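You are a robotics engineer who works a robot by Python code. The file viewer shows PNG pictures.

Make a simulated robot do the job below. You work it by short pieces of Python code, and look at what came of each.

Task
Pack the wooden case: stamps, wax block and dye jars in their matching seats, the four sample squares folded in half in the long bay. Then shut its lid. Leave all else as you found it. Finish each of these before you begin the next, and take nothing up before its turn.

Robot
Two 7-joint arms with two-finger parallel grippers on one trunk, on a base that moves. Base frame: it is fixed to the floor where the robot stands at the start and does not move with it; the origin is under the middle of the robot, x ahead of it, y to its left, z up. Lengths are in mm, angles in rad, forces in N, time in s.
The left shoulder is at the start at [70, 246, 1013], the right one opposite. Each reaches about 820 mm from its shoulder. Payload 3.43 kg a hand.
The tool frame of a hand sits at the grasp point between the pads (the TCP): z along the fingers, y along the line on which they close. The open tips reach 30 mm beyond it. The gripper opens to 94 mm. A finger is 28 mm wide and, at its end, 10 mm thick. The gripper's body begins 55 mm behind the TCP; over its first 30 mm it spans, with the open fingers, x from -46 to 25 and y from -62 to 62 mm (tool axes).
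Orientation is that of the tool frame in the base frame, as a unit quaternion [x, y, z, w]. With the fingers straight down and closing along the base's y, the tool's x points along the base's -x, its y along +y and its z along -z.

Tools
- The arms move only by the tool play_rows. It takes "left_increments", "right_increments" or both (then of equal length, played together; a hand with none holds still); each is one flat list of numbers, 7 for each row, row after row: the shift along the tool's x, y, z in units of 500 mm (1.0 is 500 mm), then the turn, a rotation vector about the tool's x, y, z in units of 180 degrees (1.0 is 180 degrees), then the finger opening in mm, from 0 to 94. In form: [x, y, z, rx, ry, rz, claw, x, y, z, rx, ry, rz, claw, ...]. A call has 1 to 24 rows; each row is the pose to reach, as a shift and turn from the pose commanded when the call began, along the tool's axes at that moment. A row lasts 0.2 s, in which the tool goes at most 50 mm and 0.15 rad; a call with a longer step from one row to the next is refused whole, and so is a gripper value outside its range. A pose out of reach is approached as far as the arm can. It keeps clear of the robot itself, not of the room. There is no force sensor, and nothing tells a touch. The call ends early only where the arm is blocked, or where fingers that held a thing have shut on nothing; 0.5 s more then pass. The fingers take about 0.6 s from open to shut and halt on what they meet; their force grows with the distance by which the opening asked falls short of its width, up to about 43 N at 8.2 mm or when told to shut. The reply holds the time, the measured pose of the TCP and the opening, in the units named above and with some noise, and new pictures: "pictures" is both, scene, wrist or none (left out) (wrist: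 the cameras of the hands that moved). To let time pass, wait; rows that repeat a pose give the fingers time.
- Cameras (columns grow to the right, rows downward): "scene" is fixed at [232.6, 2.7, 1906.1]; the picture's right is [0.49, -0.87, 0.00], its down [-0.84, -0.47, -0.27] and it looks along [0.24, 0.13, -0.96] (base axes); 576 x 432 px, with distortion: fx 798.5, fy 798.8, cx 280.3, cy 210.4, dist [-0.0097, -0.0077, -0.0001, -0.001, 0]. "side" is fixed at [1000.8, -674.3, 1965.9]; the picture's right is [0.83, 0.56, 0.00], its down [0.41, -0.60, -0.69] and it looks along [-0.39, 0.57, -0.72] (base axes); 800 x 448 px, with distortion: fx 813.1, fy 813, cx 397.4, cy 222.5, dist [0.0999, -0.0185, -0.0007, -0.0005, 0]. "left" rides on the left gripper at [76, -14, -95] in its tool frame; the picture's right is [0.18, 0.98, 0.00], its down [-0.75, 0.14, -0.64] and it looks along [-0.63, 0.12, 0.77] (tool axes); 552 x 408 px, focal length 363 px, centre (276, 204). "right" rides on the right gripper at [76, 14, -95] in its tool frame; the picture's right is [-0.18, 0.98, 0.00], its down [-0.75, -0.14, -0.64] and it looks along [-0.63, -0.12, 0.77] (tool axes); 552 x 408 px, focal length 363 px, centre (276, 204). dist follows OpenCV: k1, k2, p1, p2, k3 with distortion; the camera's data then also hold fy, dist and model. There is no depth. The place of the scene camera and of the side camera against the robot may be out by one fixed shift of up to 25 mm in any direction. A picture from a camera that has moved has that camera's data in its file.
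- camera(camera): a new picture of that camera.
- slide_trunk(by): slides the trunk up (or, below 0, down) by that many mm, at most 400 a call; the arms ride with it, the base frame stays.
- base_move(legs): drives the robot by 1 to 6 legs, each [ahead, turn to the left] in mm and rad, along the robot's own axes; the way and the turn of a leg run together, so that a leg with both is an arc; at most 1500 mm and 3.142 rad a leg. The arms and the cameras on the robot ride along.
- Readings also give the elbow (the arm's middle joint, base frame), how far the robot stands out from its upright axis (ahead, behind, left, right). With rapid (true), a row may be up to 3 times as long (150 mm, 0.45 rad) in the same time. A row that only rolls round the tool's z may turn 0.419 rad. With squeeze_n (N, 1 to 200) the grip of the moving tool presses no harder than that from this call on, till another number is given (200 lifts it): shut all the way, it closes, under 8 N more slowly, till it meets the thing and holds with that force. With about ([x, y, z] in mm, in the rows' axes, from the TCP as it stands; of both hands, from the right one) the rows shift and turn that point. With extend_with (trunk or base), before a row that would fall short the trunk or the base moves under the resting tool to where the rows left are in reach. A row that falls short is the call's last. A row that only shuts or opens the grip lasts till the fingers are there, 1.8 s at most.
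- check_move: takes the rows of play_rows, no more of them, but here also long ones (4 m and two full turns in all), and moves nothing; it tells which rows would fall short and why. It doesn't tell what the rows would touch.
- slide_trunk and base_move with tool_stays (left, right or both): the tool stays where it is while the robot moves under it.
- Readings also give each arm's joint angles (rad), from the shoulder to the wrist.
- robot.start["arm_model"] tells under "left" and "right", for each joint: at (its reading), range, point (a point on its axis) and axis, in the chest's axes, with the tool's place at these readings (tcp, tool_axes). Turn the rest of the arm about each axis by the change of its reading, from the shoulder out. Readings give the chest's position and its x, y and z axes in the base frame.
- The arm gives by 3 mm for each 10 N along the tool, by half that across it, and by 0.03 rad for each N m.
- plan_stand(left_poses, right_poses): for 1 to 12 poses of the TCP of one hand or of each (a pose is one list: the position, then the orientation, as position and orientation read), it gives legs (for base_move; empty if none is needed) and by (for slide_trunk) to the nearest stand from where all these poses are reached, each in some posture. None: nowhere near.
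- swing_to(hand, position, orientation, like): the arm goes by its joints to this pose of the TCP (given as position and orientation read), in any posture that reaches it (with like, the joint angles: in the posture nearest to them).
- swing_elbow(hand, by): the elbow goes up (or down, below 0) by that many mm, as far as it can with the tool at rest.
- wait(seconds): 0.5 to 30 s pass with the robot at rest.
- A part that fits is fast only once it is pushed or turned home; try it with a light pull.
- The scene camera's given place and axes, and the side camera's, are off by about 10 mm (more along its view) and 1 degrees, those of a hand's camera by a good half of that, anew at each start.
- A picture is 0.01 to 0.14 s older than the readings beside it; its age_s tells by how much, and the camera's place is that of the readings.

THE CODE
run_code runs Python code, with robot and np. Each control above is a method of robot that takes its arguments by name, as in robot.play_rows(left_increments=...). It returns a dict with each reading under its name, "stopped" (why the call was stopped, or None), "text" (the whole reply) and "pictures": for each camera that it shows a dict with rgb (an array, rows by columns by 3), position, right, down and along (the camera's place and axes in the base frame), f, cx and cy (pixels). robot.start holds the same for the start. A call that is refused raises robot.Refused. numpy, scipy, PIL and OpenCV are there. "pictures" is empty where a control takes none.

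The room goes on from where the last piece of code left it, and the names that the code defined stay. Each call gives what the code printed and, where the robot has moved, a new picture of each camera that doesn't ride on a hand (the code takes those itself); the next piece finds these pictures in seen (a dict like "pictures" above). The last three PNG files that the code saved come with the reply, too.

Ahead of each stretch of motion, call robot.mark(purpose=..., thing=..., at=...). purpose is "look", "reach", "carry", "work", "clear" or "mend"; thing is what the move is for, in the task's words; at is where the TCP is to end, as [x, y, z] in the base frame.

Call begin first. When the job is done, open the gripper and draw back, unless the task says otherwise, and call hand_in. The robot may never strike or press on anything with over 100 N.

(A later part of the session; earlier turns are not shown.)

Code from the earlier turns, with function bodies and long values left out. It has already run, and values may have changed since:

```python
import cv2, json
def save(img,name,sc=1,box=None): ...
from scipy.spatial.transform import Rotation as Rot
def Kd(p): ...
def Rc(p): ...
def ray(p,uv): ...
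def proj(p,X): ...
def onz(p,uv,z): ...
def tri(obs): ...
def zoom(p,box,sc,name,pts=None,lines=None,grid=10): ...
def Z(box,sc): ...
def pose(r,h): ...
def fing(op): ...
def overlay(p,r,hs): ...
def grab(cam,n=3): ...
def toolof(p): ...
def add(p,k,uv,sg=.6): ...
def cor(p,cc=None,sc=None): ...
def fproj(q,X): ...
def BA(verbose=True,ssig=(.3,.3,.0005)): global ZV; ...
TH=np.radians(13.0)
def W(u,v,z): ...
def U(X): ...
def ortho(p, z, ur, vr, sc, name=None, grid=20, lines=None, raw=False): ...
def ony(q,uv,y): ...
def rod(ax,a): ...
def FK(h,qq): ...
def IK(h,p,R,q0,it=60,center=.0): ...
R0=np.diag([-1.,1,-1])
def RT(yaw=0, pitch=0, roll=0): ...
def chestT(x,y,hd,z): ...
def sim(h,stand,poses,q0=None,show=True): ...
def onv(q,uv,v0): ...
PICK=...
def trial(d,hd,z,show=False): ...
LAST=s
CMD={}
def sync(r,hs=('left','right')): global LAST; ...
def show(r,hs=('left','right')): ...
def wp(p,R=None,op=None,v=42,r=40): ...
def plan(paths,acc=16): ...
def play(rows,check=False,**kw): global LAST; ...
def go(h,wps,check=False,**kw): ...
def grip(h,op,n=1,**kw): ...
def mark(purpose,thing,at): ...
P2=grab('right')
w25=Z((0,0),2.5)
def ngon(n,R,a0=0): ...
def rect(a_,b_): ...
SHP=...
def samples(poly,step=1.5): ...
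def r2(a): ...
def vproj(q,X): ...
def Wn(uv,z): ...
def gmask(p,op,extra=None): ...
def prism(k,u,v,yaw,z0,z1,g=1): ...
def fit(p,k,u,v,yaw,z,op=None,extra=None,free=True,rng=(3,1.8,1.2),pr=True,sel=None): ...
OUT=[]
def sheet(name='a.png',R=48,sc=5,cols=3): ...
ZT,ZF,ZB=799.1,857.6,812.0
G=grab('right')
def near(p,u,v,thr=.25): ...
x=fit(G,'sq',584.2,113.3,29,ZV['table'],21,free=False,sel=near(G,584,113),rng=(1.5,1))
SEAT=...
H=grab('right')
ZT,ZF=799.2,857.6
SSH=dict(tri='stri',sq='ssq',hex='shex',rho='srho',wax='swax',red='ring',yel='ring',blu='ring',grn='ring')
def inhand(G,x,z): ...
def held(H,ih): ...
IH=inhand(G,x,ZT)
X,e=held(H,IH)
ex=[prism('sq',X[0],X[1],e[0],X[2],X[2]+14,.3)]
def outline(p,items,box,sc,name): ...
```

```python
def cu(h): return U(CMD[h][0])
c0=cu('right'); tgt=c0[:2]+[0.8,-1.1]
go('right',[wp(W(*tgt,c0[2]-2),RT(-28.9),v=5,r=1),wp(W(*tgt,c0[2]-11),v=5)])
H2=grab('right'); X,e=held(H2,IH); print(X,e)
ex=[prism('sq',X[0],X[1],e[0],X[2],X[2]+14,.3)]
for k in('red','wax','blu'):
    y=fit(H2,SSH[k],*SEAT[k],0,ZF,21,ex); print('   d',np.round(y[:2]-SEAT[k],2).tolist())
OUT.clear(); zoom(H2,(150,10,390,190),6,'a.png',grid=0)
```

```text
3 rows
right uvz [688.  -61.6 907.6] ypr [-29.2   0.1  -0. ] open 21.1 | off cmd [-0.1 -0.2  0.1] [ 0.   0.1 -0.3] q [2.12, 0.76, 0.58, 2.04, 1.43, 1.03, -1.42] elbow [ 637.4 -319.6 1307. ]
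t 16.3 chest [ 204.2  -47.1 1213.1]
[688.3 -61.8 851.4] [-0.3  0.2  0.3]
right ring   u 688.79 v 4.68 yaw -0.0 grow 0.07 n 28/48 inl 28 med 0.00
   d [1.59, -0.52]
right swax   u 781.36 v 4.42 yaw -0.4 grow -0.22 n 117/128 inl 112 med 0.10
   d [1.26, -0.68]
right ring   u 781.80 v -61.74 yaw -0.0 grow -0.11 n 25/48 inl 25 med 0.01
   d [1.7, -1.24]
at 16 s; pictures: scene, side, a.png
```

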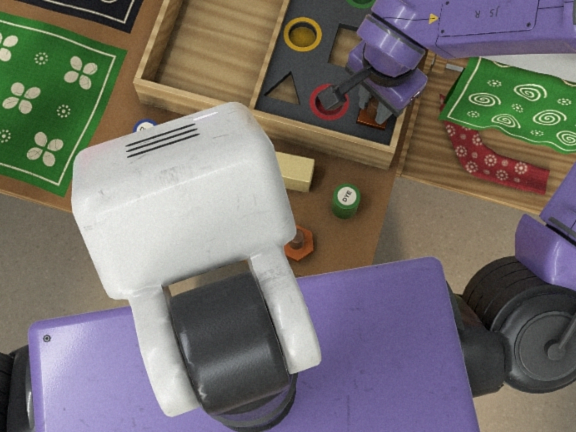

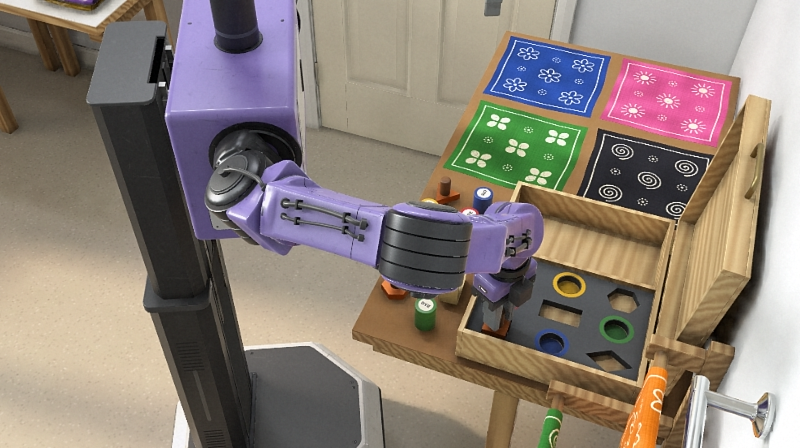

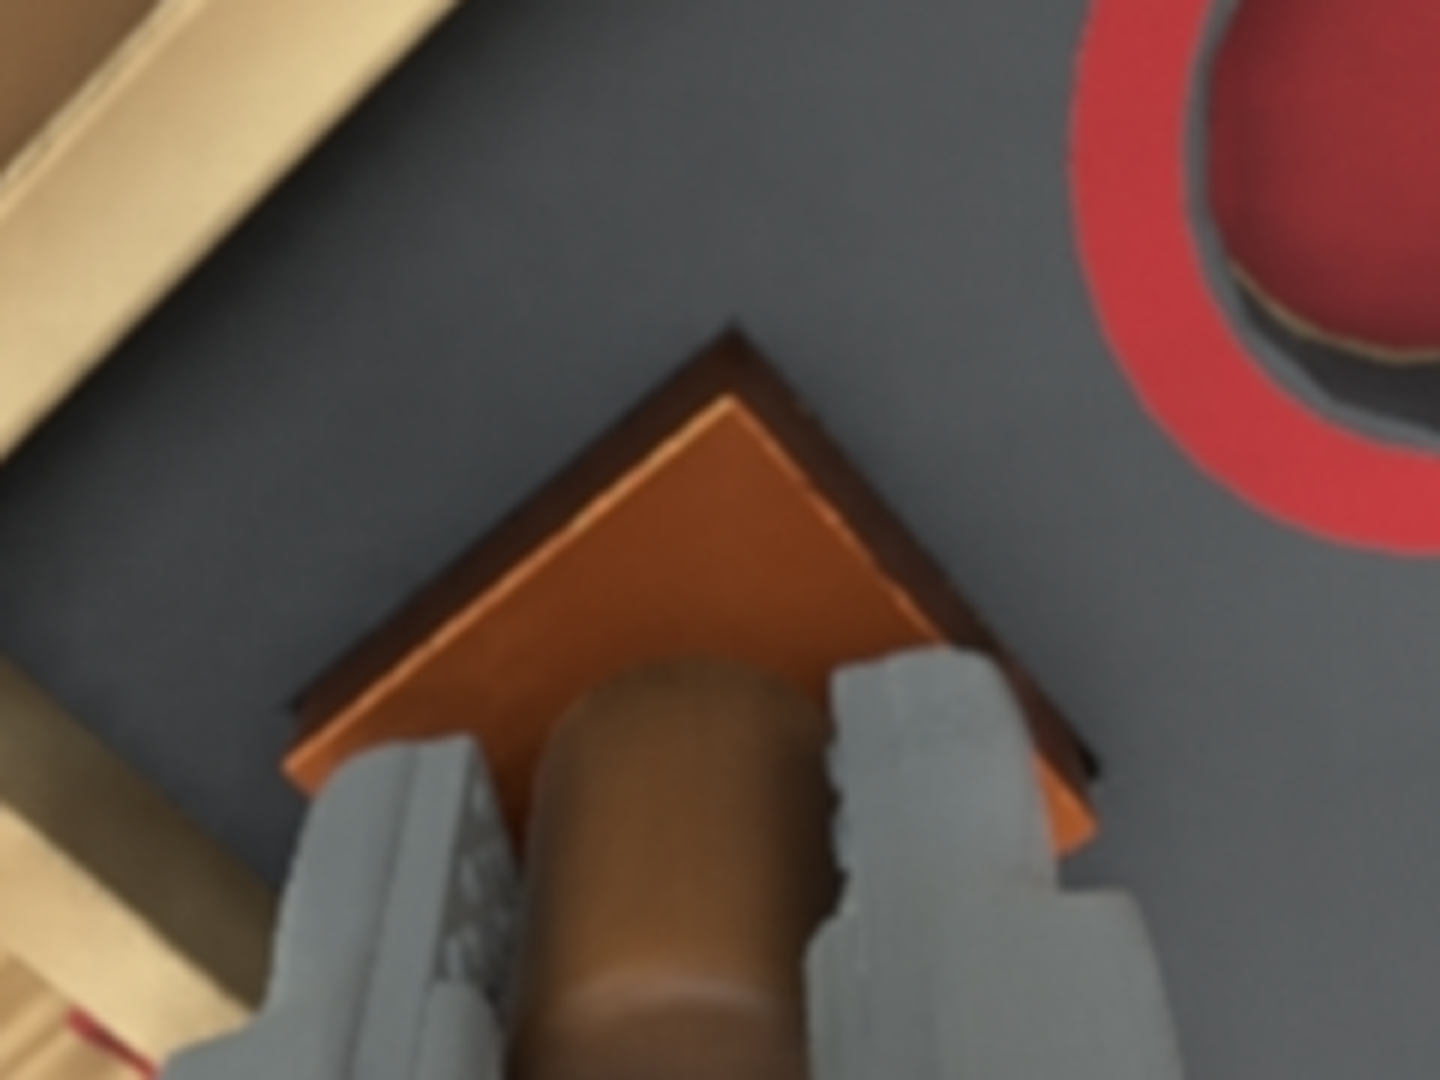

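```python
c0=cu('right')
go('right',[wp(W(*c0[:2],c0[2]-6.6),v=6)])
mark('clear','square stamp',W(*c0[:2],960))
grip('right',34)
PICK.update(tri=(493.5,254.7),hex=(487.5,-3.4),rho=(507,98.7),wax=(582.2,34),red=(566,179.2),yel=(486.1,174.3),blu=(575.3,244.2),grn=(560.7,-55.1))
path=[wp(W(*c0[:2],965),r=35),wp(W(*PICK['tri'],965),RT(-35),46,r=45),wp(W(*PICK['tri'],915),v=25)]
go('right',path,check=True)
mark('reach','triangle stamp',W(*PICK['tri'],855))
go('right',path)
A=grab('right'); save(A['rgb'],'a.png',2)
ZB=812.6
x=fit(A,'tri',*PICK['tri'],14.2,ZB,46,[prism('knob',*PICK['tri'],0,ZB,849.2)]);fit(A,'knob',*PICK['tri'],0,849.2,46); fit(A,'jar',*PICK['red'],0,850.6,46); sheet('b.png')
zoom(grab('scene'),(250,0,450,160),5,'c.png',grid=0)
```

```text
2 rows
right uvz [688.1 -61.5 901.5] ypr [-29.2   0.1  -0. ] open 21.1 | off cmd [ 0.  -0.1  0.6] [ 0.   0.1 -0.3] q [2.1, 0.75, 0.58, 2.03, 1.42, 1.02, -1.41] elbow [ 639.1 -316.9 1304. ]
t 17.2 chest [ 204.1  -47.3 1213.1]
1 rows
right uvz [687.5 -61.5 901.1] ypr [-28.7   0.1  -0.1] open 34.1 | off cmd [-0.6 -0.1  0.2] [-0.1  0.1  0.2] q [2.1, 0.75, 0.58, 2.04, 1.42, 1.02, -1.42] elbow [ 639.1 -316.9 1304. ]
t 18.2 chest [ 204.1  -47.3 1213.1]
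14 rows: every row is in reach
14 rows
right uvz [492.8 255.1 915.3] ypr [-35.   -0.2  -0.2] open 46.1 | off cmd [-0.7  0.4  0.3] [-0.2 -0.1 -0. ] q [1.81, -0.27, 1.03, 1.38, 1.62, 1.24, -0.94] elbow [ 571.6  -31.4 1262. ]
t 21.4 chest [ 203.8  -47.1 1212.4]
right tri    u 493.58 v 254.95 yaw 13.8 grow 0.04 n 79/99 inl 79 med 0.01
right knob   u 493.40 v 255.57 yaw 0.0 grow -0.16 n 30/32 inl 18 med 0.20
right jar    u 564.42 v 180.83 yaw 0.0 grow 0.21 n 47/48 inl 38 med 0.16
at 21 s; pictures: scene, side, a.png, b.png, c.png
```

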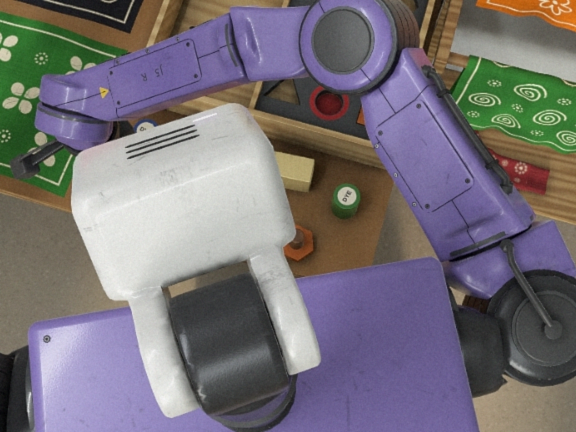

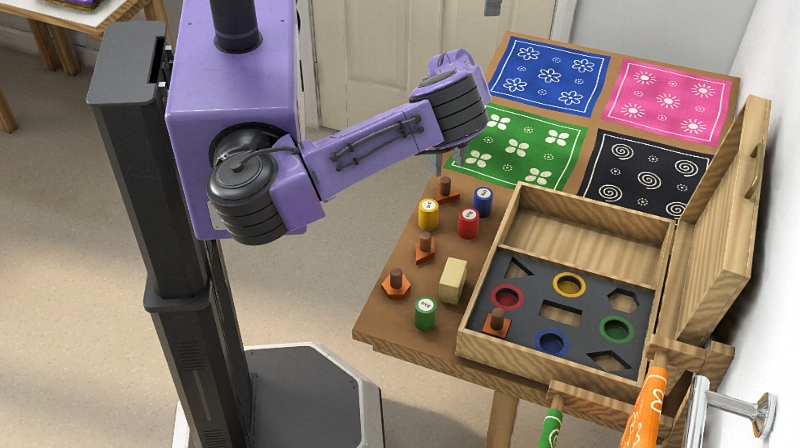

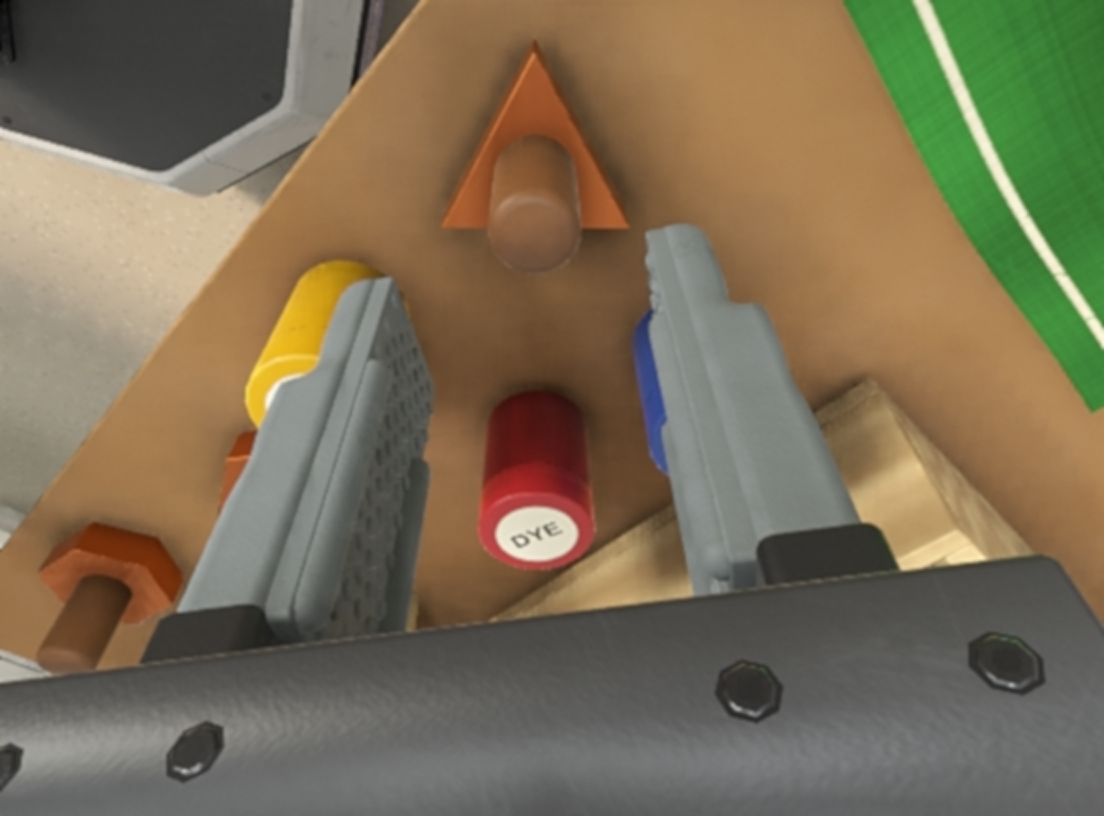

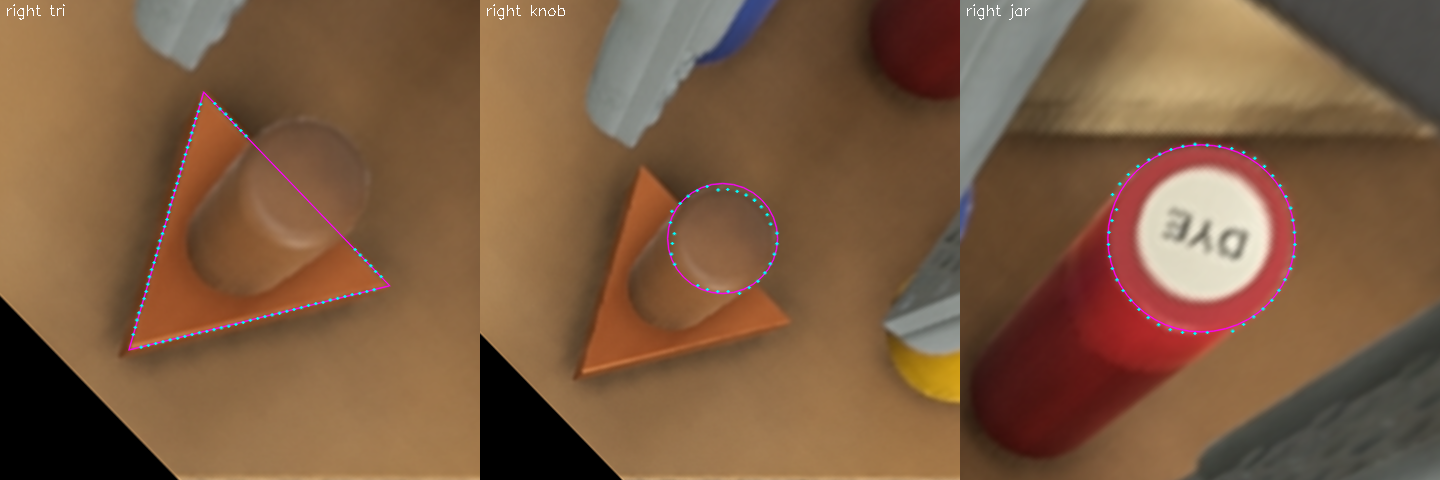

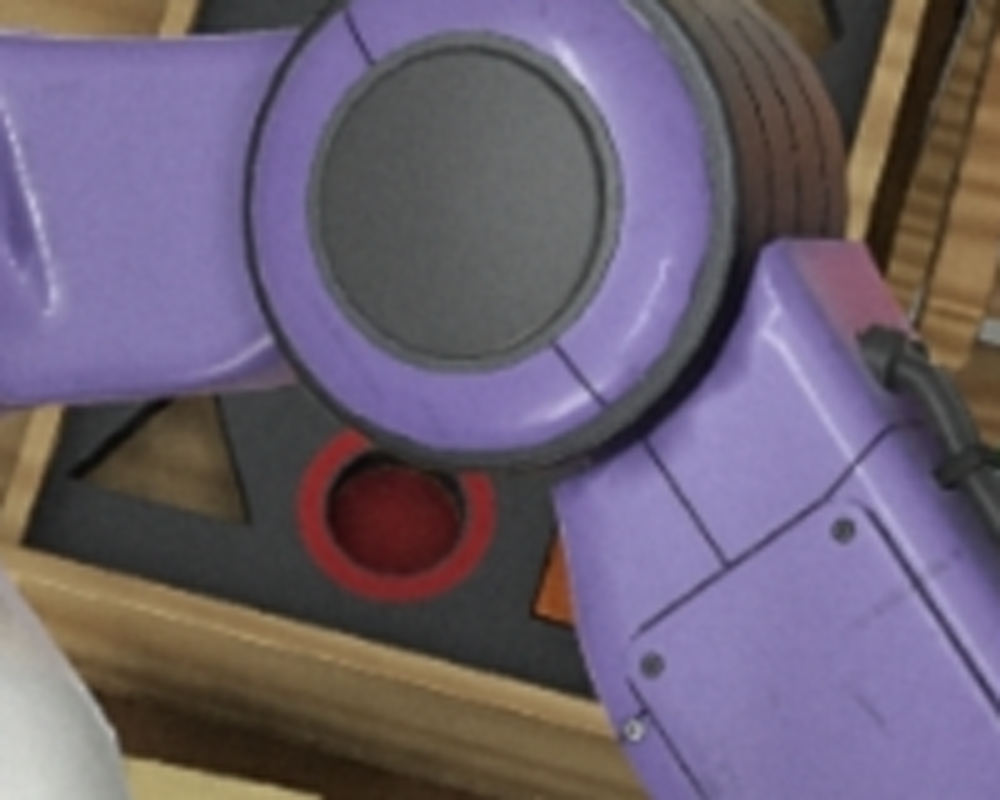

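```python
def take(k,name,u,v,yaw,z=855,R=None):
    c0=cu('right'); path=[wp(W(u,v,z+32),R,v=25,r=12),wp(W(u,v,z),v=18)]
    mark('reach',name,W(u,v,z)); go('right',path); grip('right',0,squeeze_n=20)
    G=grab('right'); op=LAST['right_opening']
    x=fit(G,k,u,v,yaw,ZT,op,free=False,sel=near(G,u,v,.15),rng=(1.5,1)); ih=inhand(G,x,ZT); print('inhand',ih[0].round(2).tolist())
    return G,x,ih
def yawof(R): return Rot.from_matrix(Rot.from_euler('z',-TH).as_matrix()@R@R0.T).as_euler('ZYX',degrees=True)[0]
def hover(k,name,ih,oyaw,gap=5,zc=None,d=(0,0),check=False):
    # oyaw: yaw the held part is to have at its seat
    Ro=Rot.from_euler('z',TH+np.radians(oyaw)).as_matrix(); R=RT(yawof(Ro@ih[1].T)); p=W(*(np.array(SEAT[k])+d),ZF+gap)-R@ih[0]; e=U(p); c0=cu('right'); zc=zc or ih[0][2]+908
    path=[wp(W(*c0[:2],zc),r=45),wp(W(*e[:2],zc),R,r=35),wp(p,v=22)]
    if check: return go('right',path,check=True)
    mark('carry',name,W(*e[:2],e[2]-gap-12)); go('right',path)
    return look(k,ih)
def look(k,ih,refs=None):
    H=grab('right'); X,e=held(H,ih); op=LAST['right_opening']; print('held',X.round(2).tolist(),e)
    sk=k if k in SHP else 'jar'
    ex=[prism(sk,X[0],X[1],e[0],X[2],X[2]+(14 if k in('sq','tri','hex','rho') else 52),.5)]
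    for j in DONE: ex+=[prism('knob',*SEAT[j],0,ZF,897)] if j in('sq','tri','hex','rho') else [prism('wax' if j=='wax' else 'jar',*SEAT[j],0,ZF,898)]
    OUT.clear()
    for j in refs or SEAT:
        if j==k or(j in DONE and SSH[j]!='ring'): continue
        uv=vproj(cor(H),W(*SEAT[j],ZF))
        if not(-20<uv[0]<570 and -30<uv[1]<310): continue
        y=fit(H,SSH[j],*SEAT[j],0,ZF,op,ex,free=False,rng=(2.2,1.2,.8)); print('    ',j,'d',np.round(y[:2]-SEAT[j],2).tolist())
    if SSH[k]=='ring': y=fit(H,'ring',*SEAT[k],0,ZF,op,ex,free=False,rng=(2.2,1.2,.8))
    else: y=fit(H,SSH[k],*SEAT[k],0,ZF,op,None,free=False,sel=near(H,*SEAT[k],.15),rng=(1.2,.8,.7))
    print('own seat d',np.round(y[:2]-SEAT[k],2).tolist(),'held d',np.round(X[:2]-SEAT[k],2).tolist())
    sheet('b.png',sc=4,cols=4); save(H['rgb'],'a.png',2)
    outline(H,[(SSH[k],y[0],y[1],y[2],ZF),(sk,X[0],X[1],e[0],X[2])],(160,20,380,190),6,'c.png')
    return H
DONE=['sq']
go('right',[wp(W(493.7,254.8,855))],check=True)
G,x,IH=take('tri','triangle stamp',493.7,254.8,13.8)
H=hover('tri','triangle stamp',IH,0,d=(.6,-.3))
```

```text
4 rows: every row is in reach
5 rows
right uvz [493.4 255.4 854.8] ypr [-35.   -0.2  -0.2] open 46.1 | off cmd [-0.3  0.6 -0.2] [-0.2 -0.1 -0. ] q [1.64, -0.3, 0.97, 1.28, 1.52, 1.18, -0.92] elbow [ 568.5  -22.5 1217. ]
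t 22.8 chest [ 203.8  -47.1 1214. ]
1 rows
right uvz [493.7 255.1 854.8] ypr [-34.9  -0.2  -0.2] open 21.2 | off cmd [ 0.   0.3 -0.2] [-0.2 -0.1  0.1] q [1.64, -0.3, 0.97, 1.28, 1.52, 1.19, -0.92] elbow [ 568.5  -22.5 1217. ]
t 24.4 chest [ 204.   -47.1 1214. ]
right tri    u 494.05 v 255.07 yaw 13.5 grow -0.00 n 39/66 inl 39 med 0.03
inhand [-0.13, -0.22, 55.38]
13 rows
right uvz [687.2  71.  918.1] ypr [-48.4  -0.4  -0. ] open 21.1 | off cmd [-0.7  0.3  0.1] [-0.2 -0.3  0.1] q [1.91, 0.42, 0.87, 1.72, 1.51, 1.18, -1.06] elbow [ 654.9 -212.8 1284. ]
t 27.4 chest [ 204.   -47.1 1211.4]
held [687.61, 70.92, 862.32] [ 0.1 -0.3 -0.1]
ring no edges
     red d [0.0, 0.0]
right ring   u 781.57 v 70.33 yaw 0.0 grow 0.00 n 42/48 inl 42 med 0.01
     yel d [1.47, -0.47]
right swax   u 780.27 v 4.91 yaw -0.4 grow -0.00 n 24/128 inl 22 med 0.10
     wax d [0.17, -0.19]
right shex   u 873.65 v 70.48 yaw 0.3 grow -0.00 n 32/96 inl 32 med 0.10
     hex d [0.65, -0.12]
right stri   u 687.80 v 70.99 yaw -0.3 grow -0.00 n 46/70 inl 46 med 0.05
own seat d [0.6, 0.19] held d [0.41, 0.12]
at 27 s; pictures: scene, side, b.png, a.png, c.png
```

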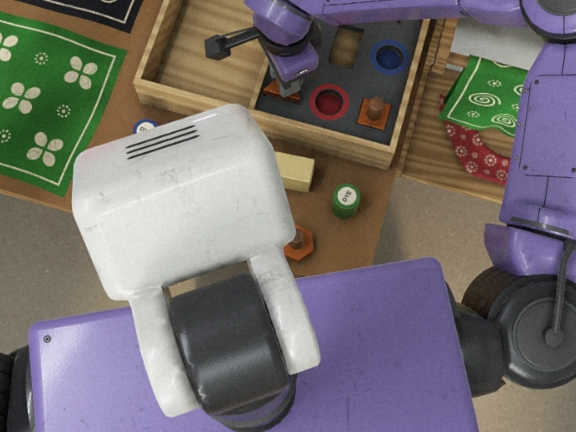

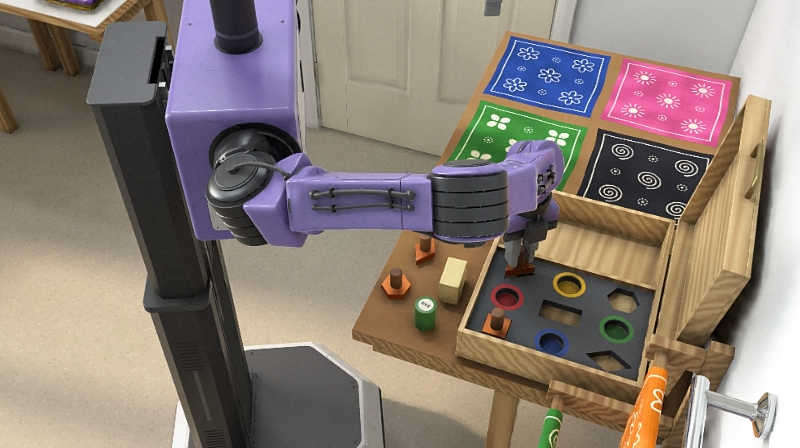

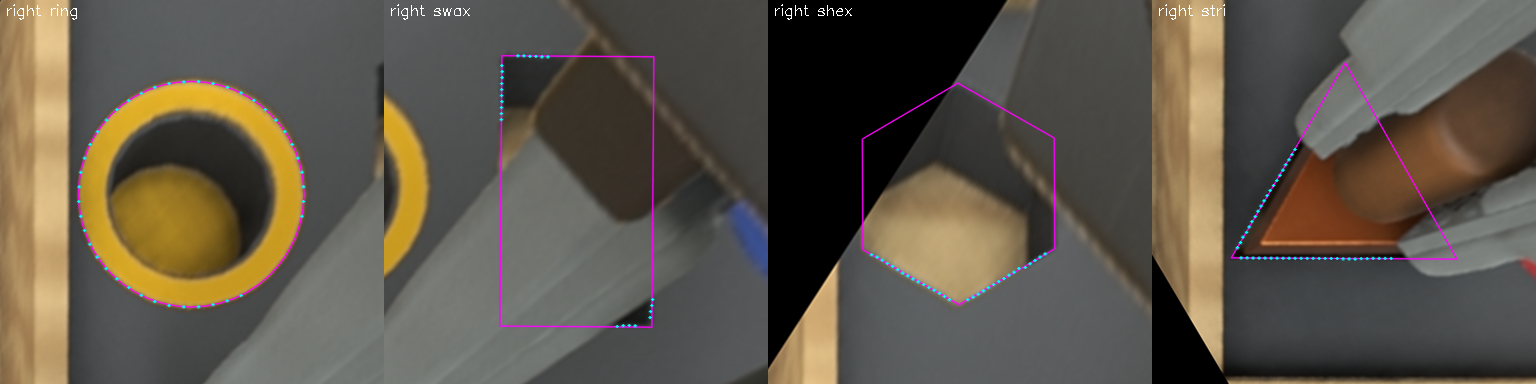

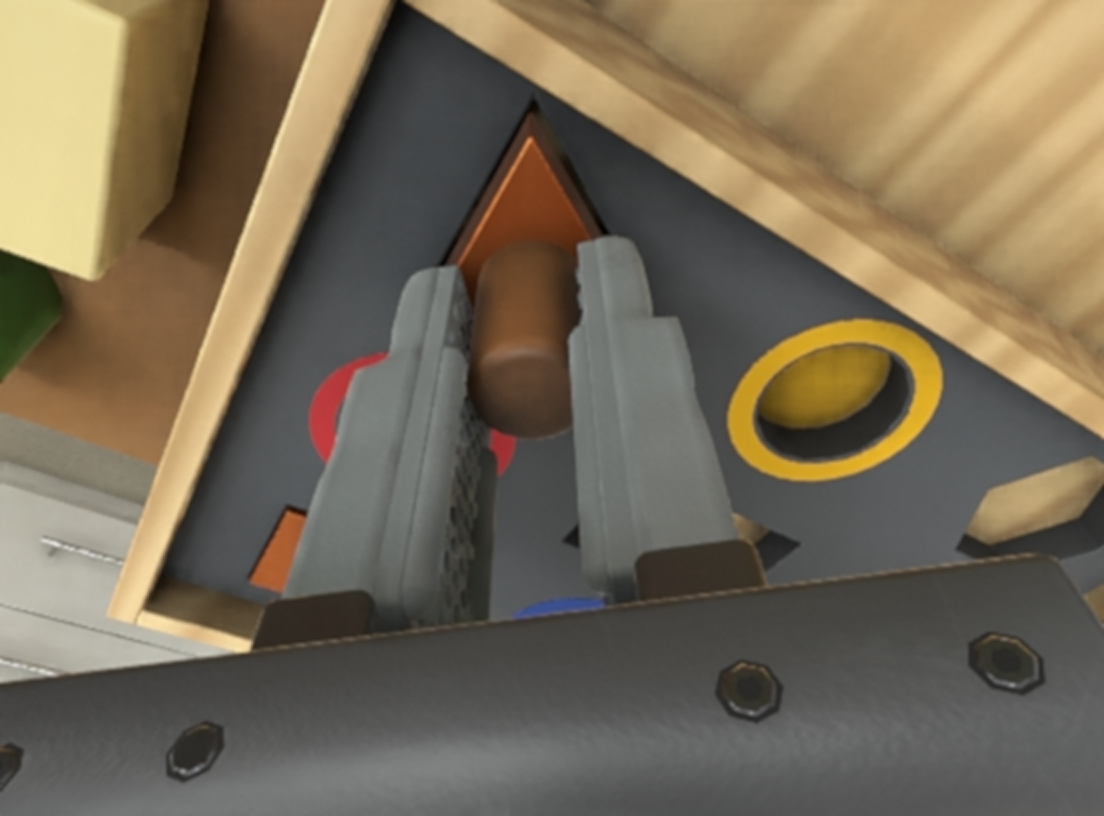

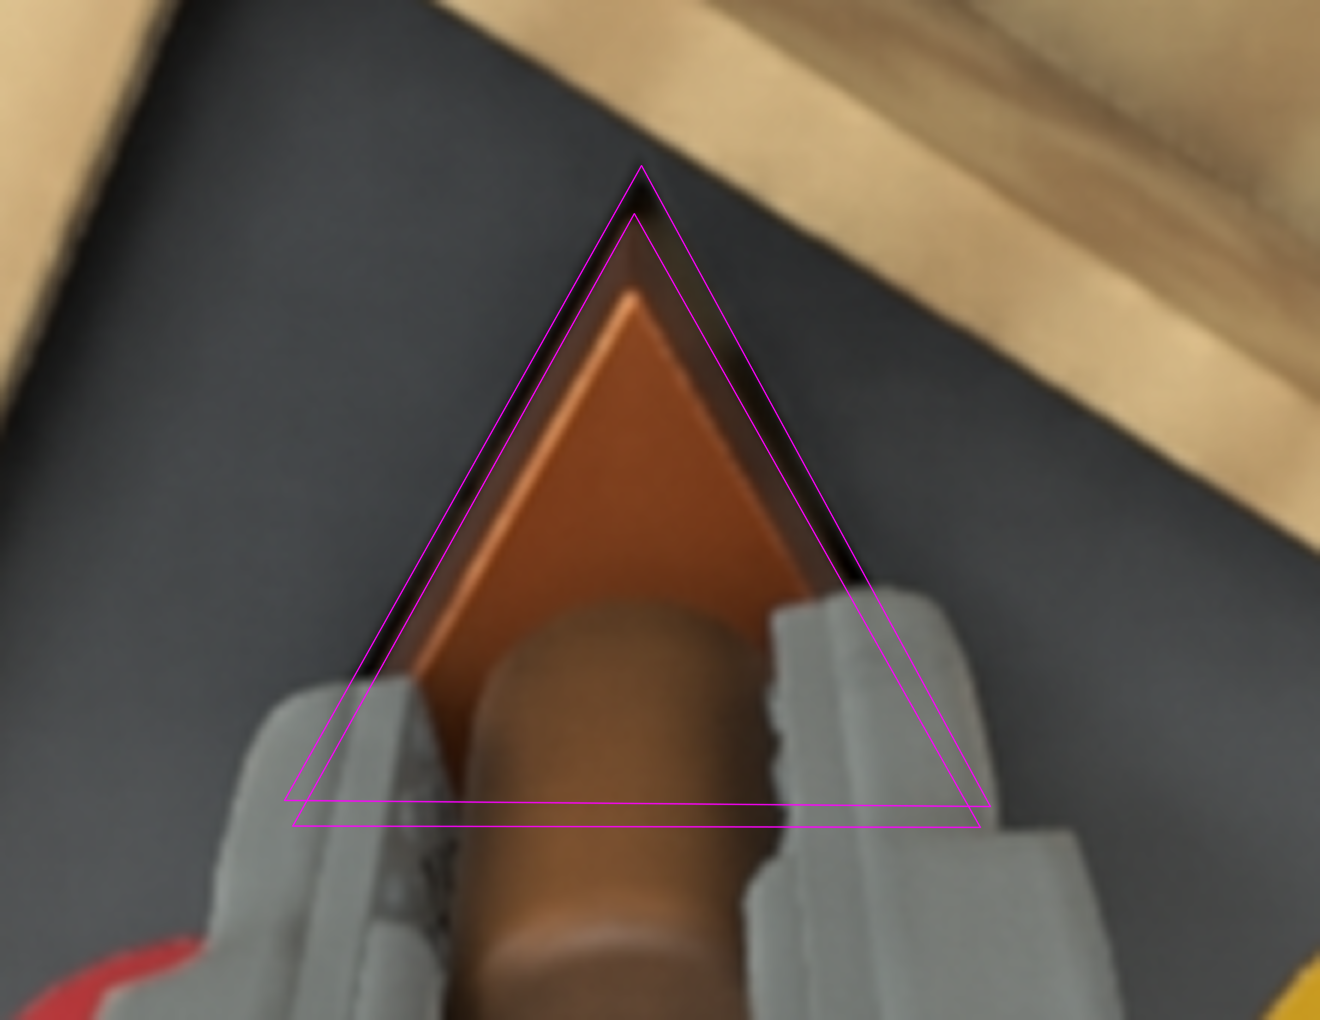

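```python
ZS=845.4
def seat(k,ih,H,d=(0,0),dyaw=0,extra=.4):
    X,e=held(H,ih); c0=cu('right'); tg=c0[:2]+d; R=RT(yawof(CMD['right'][1])+dyaw); zz=c0[2]-(X[2]-ZS)-extra
    go('right',[wp(W(*tg,c0[2]-2),R,v=5,r=1),wp(W(*tg,zz),v=5)])
    S=grab('right'); X,e=held(S,ih); print('seated?',X,e)
    df=np.abs(cv2.GaussianBlur(S['rgb'],(5,5),0).astype(float)-cv2.GaussianBlur(H['rgb'],(5,5),0))[150:200,250:280].mean(); print('knob change',round(df,1))
    zoom(S,(150,10,390,230),4,'c.png',grid=0)
    return X[2]<ZS+1.5 and abs(U(LAST['right_position'])[2]-zz)<1.8
def onward(k,name,op,nxt,nname,yaw,op2,zc=965,zh=915):
    c0=cu('right'); mark('clear',name,W(*c0[:2],zc)); grip('right',op); DONE.append(k)
    path=[wp(W(*c0[:2],zc),r=35),wp(W(*PICK[nxt],zc),RT(yaw),op2,r=45),wp(W(*PICK[nxt],zh),v=25)]
    r=go('right',path,check=True); assert 'every row is in reach' in r['text']
    mark('reach',nname,W(*PICK[nxt],855)); go('right',path)
    A=grab('right'); save(A['rgb'],'a.png',2); return A
if seat('tri',IH,H,(.2,0),-.3):
    A=onward('tri','triangle stamp',32,'hex','hexagon stamp',-15,46)
    x=fit(A,'hex',*PICK['hex'],20.5,ZB,46,[prism('knob',*PICK['hex'],0,ZB,849.2)]); fit(A,'jar',*PICK['grn'],0,850.6,46); fit(A,'rho',*PICK['rho'],82.4,ZB,46,[prism('knob',*PICK['rho'],0,ZB,849.2)]); sheet('b.png')
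```

```text
4 rows
right uvz [688.2  70.8 901.1] ypr [-48.9   0.1   0.2] open 21.1 | off cmd [0.1 0.1 0.4] [ 0.2 -0.1 -0.1] q [1.87, 0.42, 0.86, 1.7, 1.5, 1.14, -1.03] elbow [ 656.6 -210.1 1273. ]
t 28.6 chest [ 204.2  -47.2 1211.4]
seated? [688.5  71.3 845.5] [-0.4 -0.2  0.4]
knob change 6.7
1 rows
right uvz [687.1  70.6 900.8] ypr [-48.9   0.1   0.2] open 32.1 | off cmd [-1.  -0.1  0.1] [ 0.2 -0.1 -0.1] q [1.87, 0.42, 0.86, 1.71, 1.49, 1.14, -1.03] elbow [ 656.6 -210.1 1273. ]
t 29.2 chest [ 204.   -47.3 1211.4]
10 rows: every row is in reach
10 rows
right uvz [486.5  -3.2 915.2] ypr [-14.9   0.    0. ] open 46.1 | off cmd [-1.   0.2  0.2] [-0.  -0.   0.1] q [2.03, 0.4, 0.83, 2.41, 1.18, 1.05, -0.83] elbow [ 645.  -211.5 1316. ]
t 31.6 chest [ 204.2  -47.3 1212.5]
right hex    u 487.40 v -4.26 yaw 19.2 grow 0.20 n 68/90 inl 68 med 0.09
right jar    u 559.77 v -54.39 yaw -0.0 grow -0.27 n 40/48 inl 32 med 0.14
right rho    u 507.39 v 98.41 yaw 82.2 grow 0.24 n 54/100 inl 51 med 0.07
at 32 s; pictures: scene, side, c.png, a.png, b.png
```

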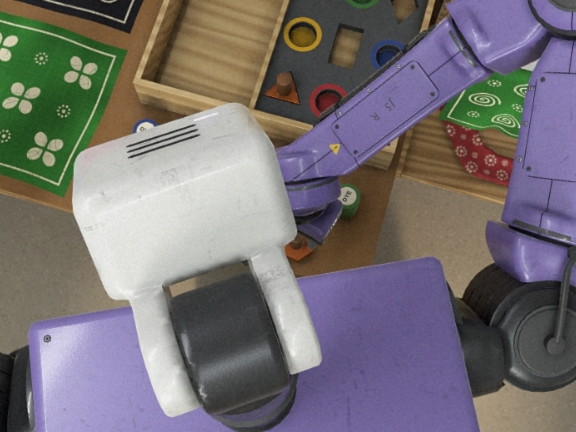

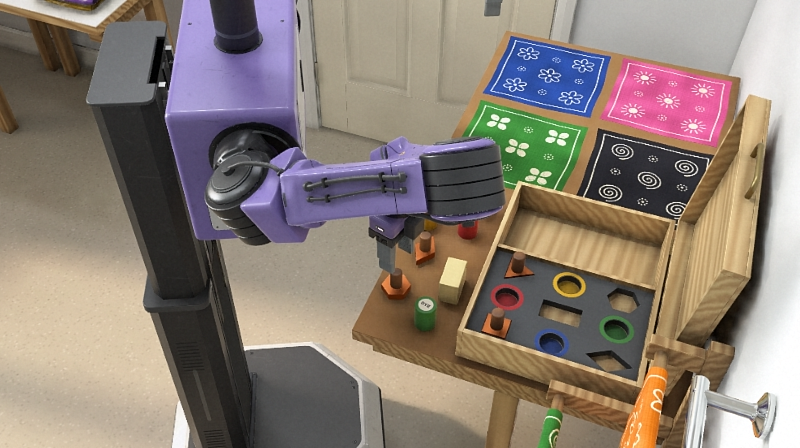

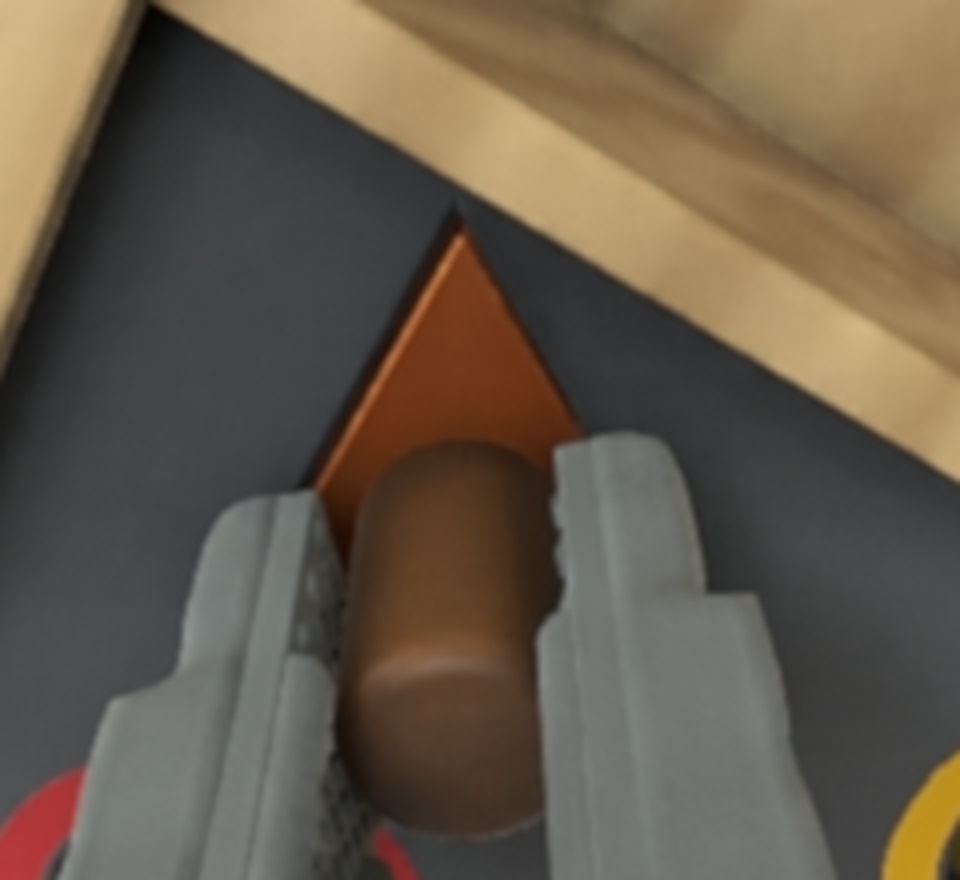

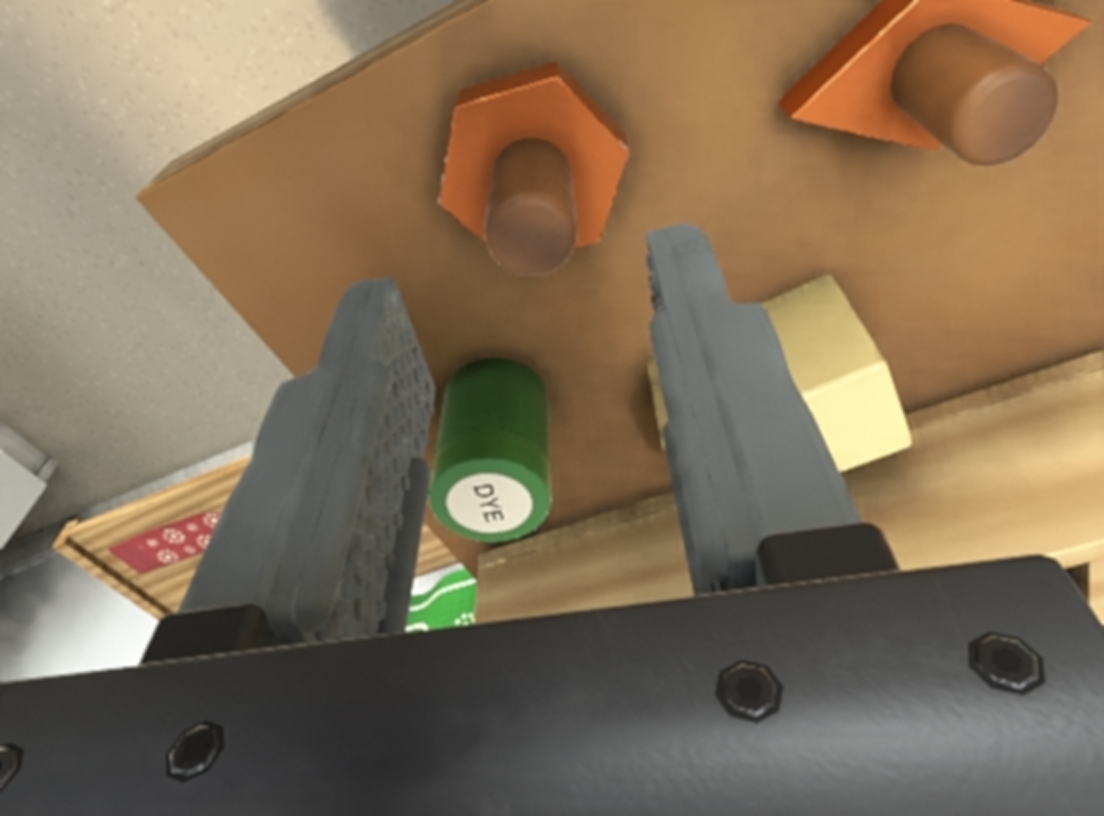

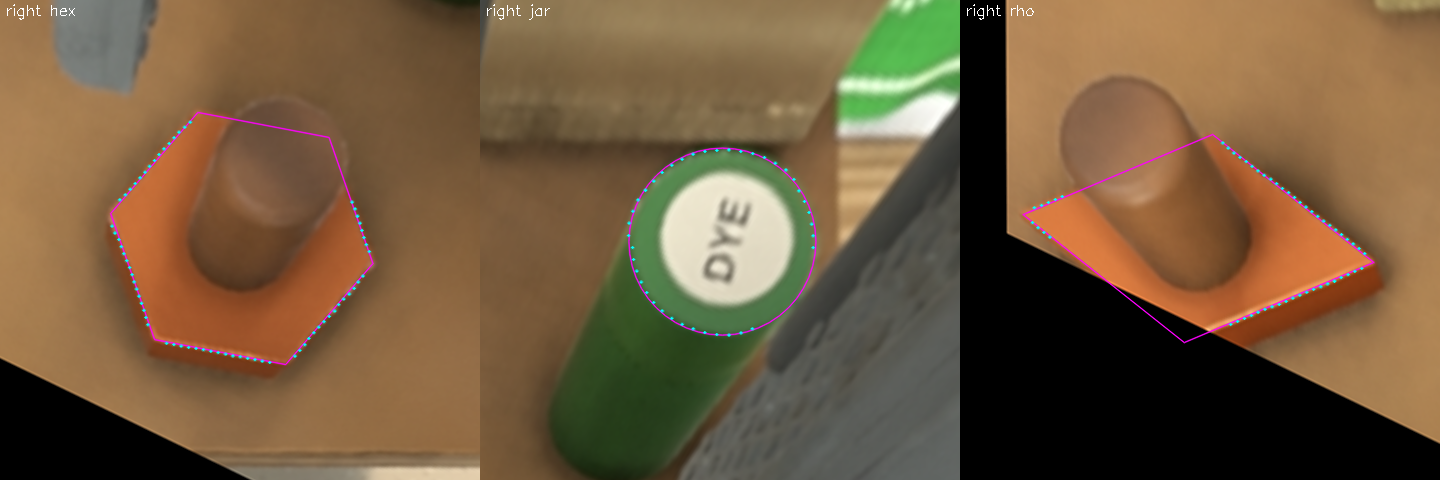

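```python
SHP['hex']=ngon(6,26.85)
G,x,IH=take('hex','hexagon stamp',487.9,-4.2,19.2)
r=hover('hex','hexagon stamp',IH,0,d=(.8,-.3),check=True)
if 'every row is in reach' in r['text']: H=hover('hex','hexagon stamp',IH,0,d=(.8,-.3))
```

```text
5 rows
right uvz [487.7  -4.2 854.8] ypr [-14.9   0.    0. ] open 46.1 | off cmd [-0.2 -0.  -0.2] [-0.  -0.   0.1] q [1.87, 0.32, 0.74, 2.31, 1.0, 0.98, -0.71] elbow [ 653.2 -184.7 1275. ]
t 33.1 chest [ 204.1  -47.3 1212.5]
1 rows
right uvz [487.2  -4.2 855. ] ypr [-14.9   0.    0. ] open 21.2 | off cmd [-0.7 -0.   0. ] [-0.  -0.   0.1] q [1.87, 0.32, 0.74, 2.31, 1.0, 0.98, -0.71] elbow [ 653.2 -184.7 1275. ]
t 35.0 chest [ 204.   -47.3 1212.5]
right hex    u 487.59 v -4.57 yaw 19.7 grow -0.00 n 30/30 inl 30 med 0.01
inhand [-0.3, -0.26, 55.54]
16 rows: every row is in reach
16 rows
right uvz [873.6  71.1 918.3] ypr [-34.8   0.    0. ] open 21.1 | off cmd [-0.1  0.4  0.2] [ 0.  0. -0.] q [1.67, 0.24, 0.89, 0.82, 1.73, 1.4, -2.05] elbow [ 652.7 -155.8 1221. ]
t 38.8 chest [ 204.1  -47.2 1212.5]
held [873.91, 71.1, 862.35] [-0.1 -0.1  0. ]
right swax   u 781.35 v 5.59 yaw -0.1 grow -0.00 n 61/128 inl 59 med 0.10
     wax d [1.25, 0.49]
right ring   u 874.75 v 4.86 yaw 0.0 grow -0.00 n 17/48 inl 17 med 0.02
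     grn d [1.75, -0.04]
right srho   u 873.98 v -59.71 yaw 0.6 grow -0.00 n 61/104 inl 57 med 0.10
     rho d [1.18, 1.09]
right shex   u 873.00 v 71.11 yaw -0.1 grow 0.00 n 16/32 inl 16 med 0.08
own seat d [0.0, 0.51] held d [0.91, 0.5]
at 39 s; pictures: scene, side, b.png, a.png, c.png
```

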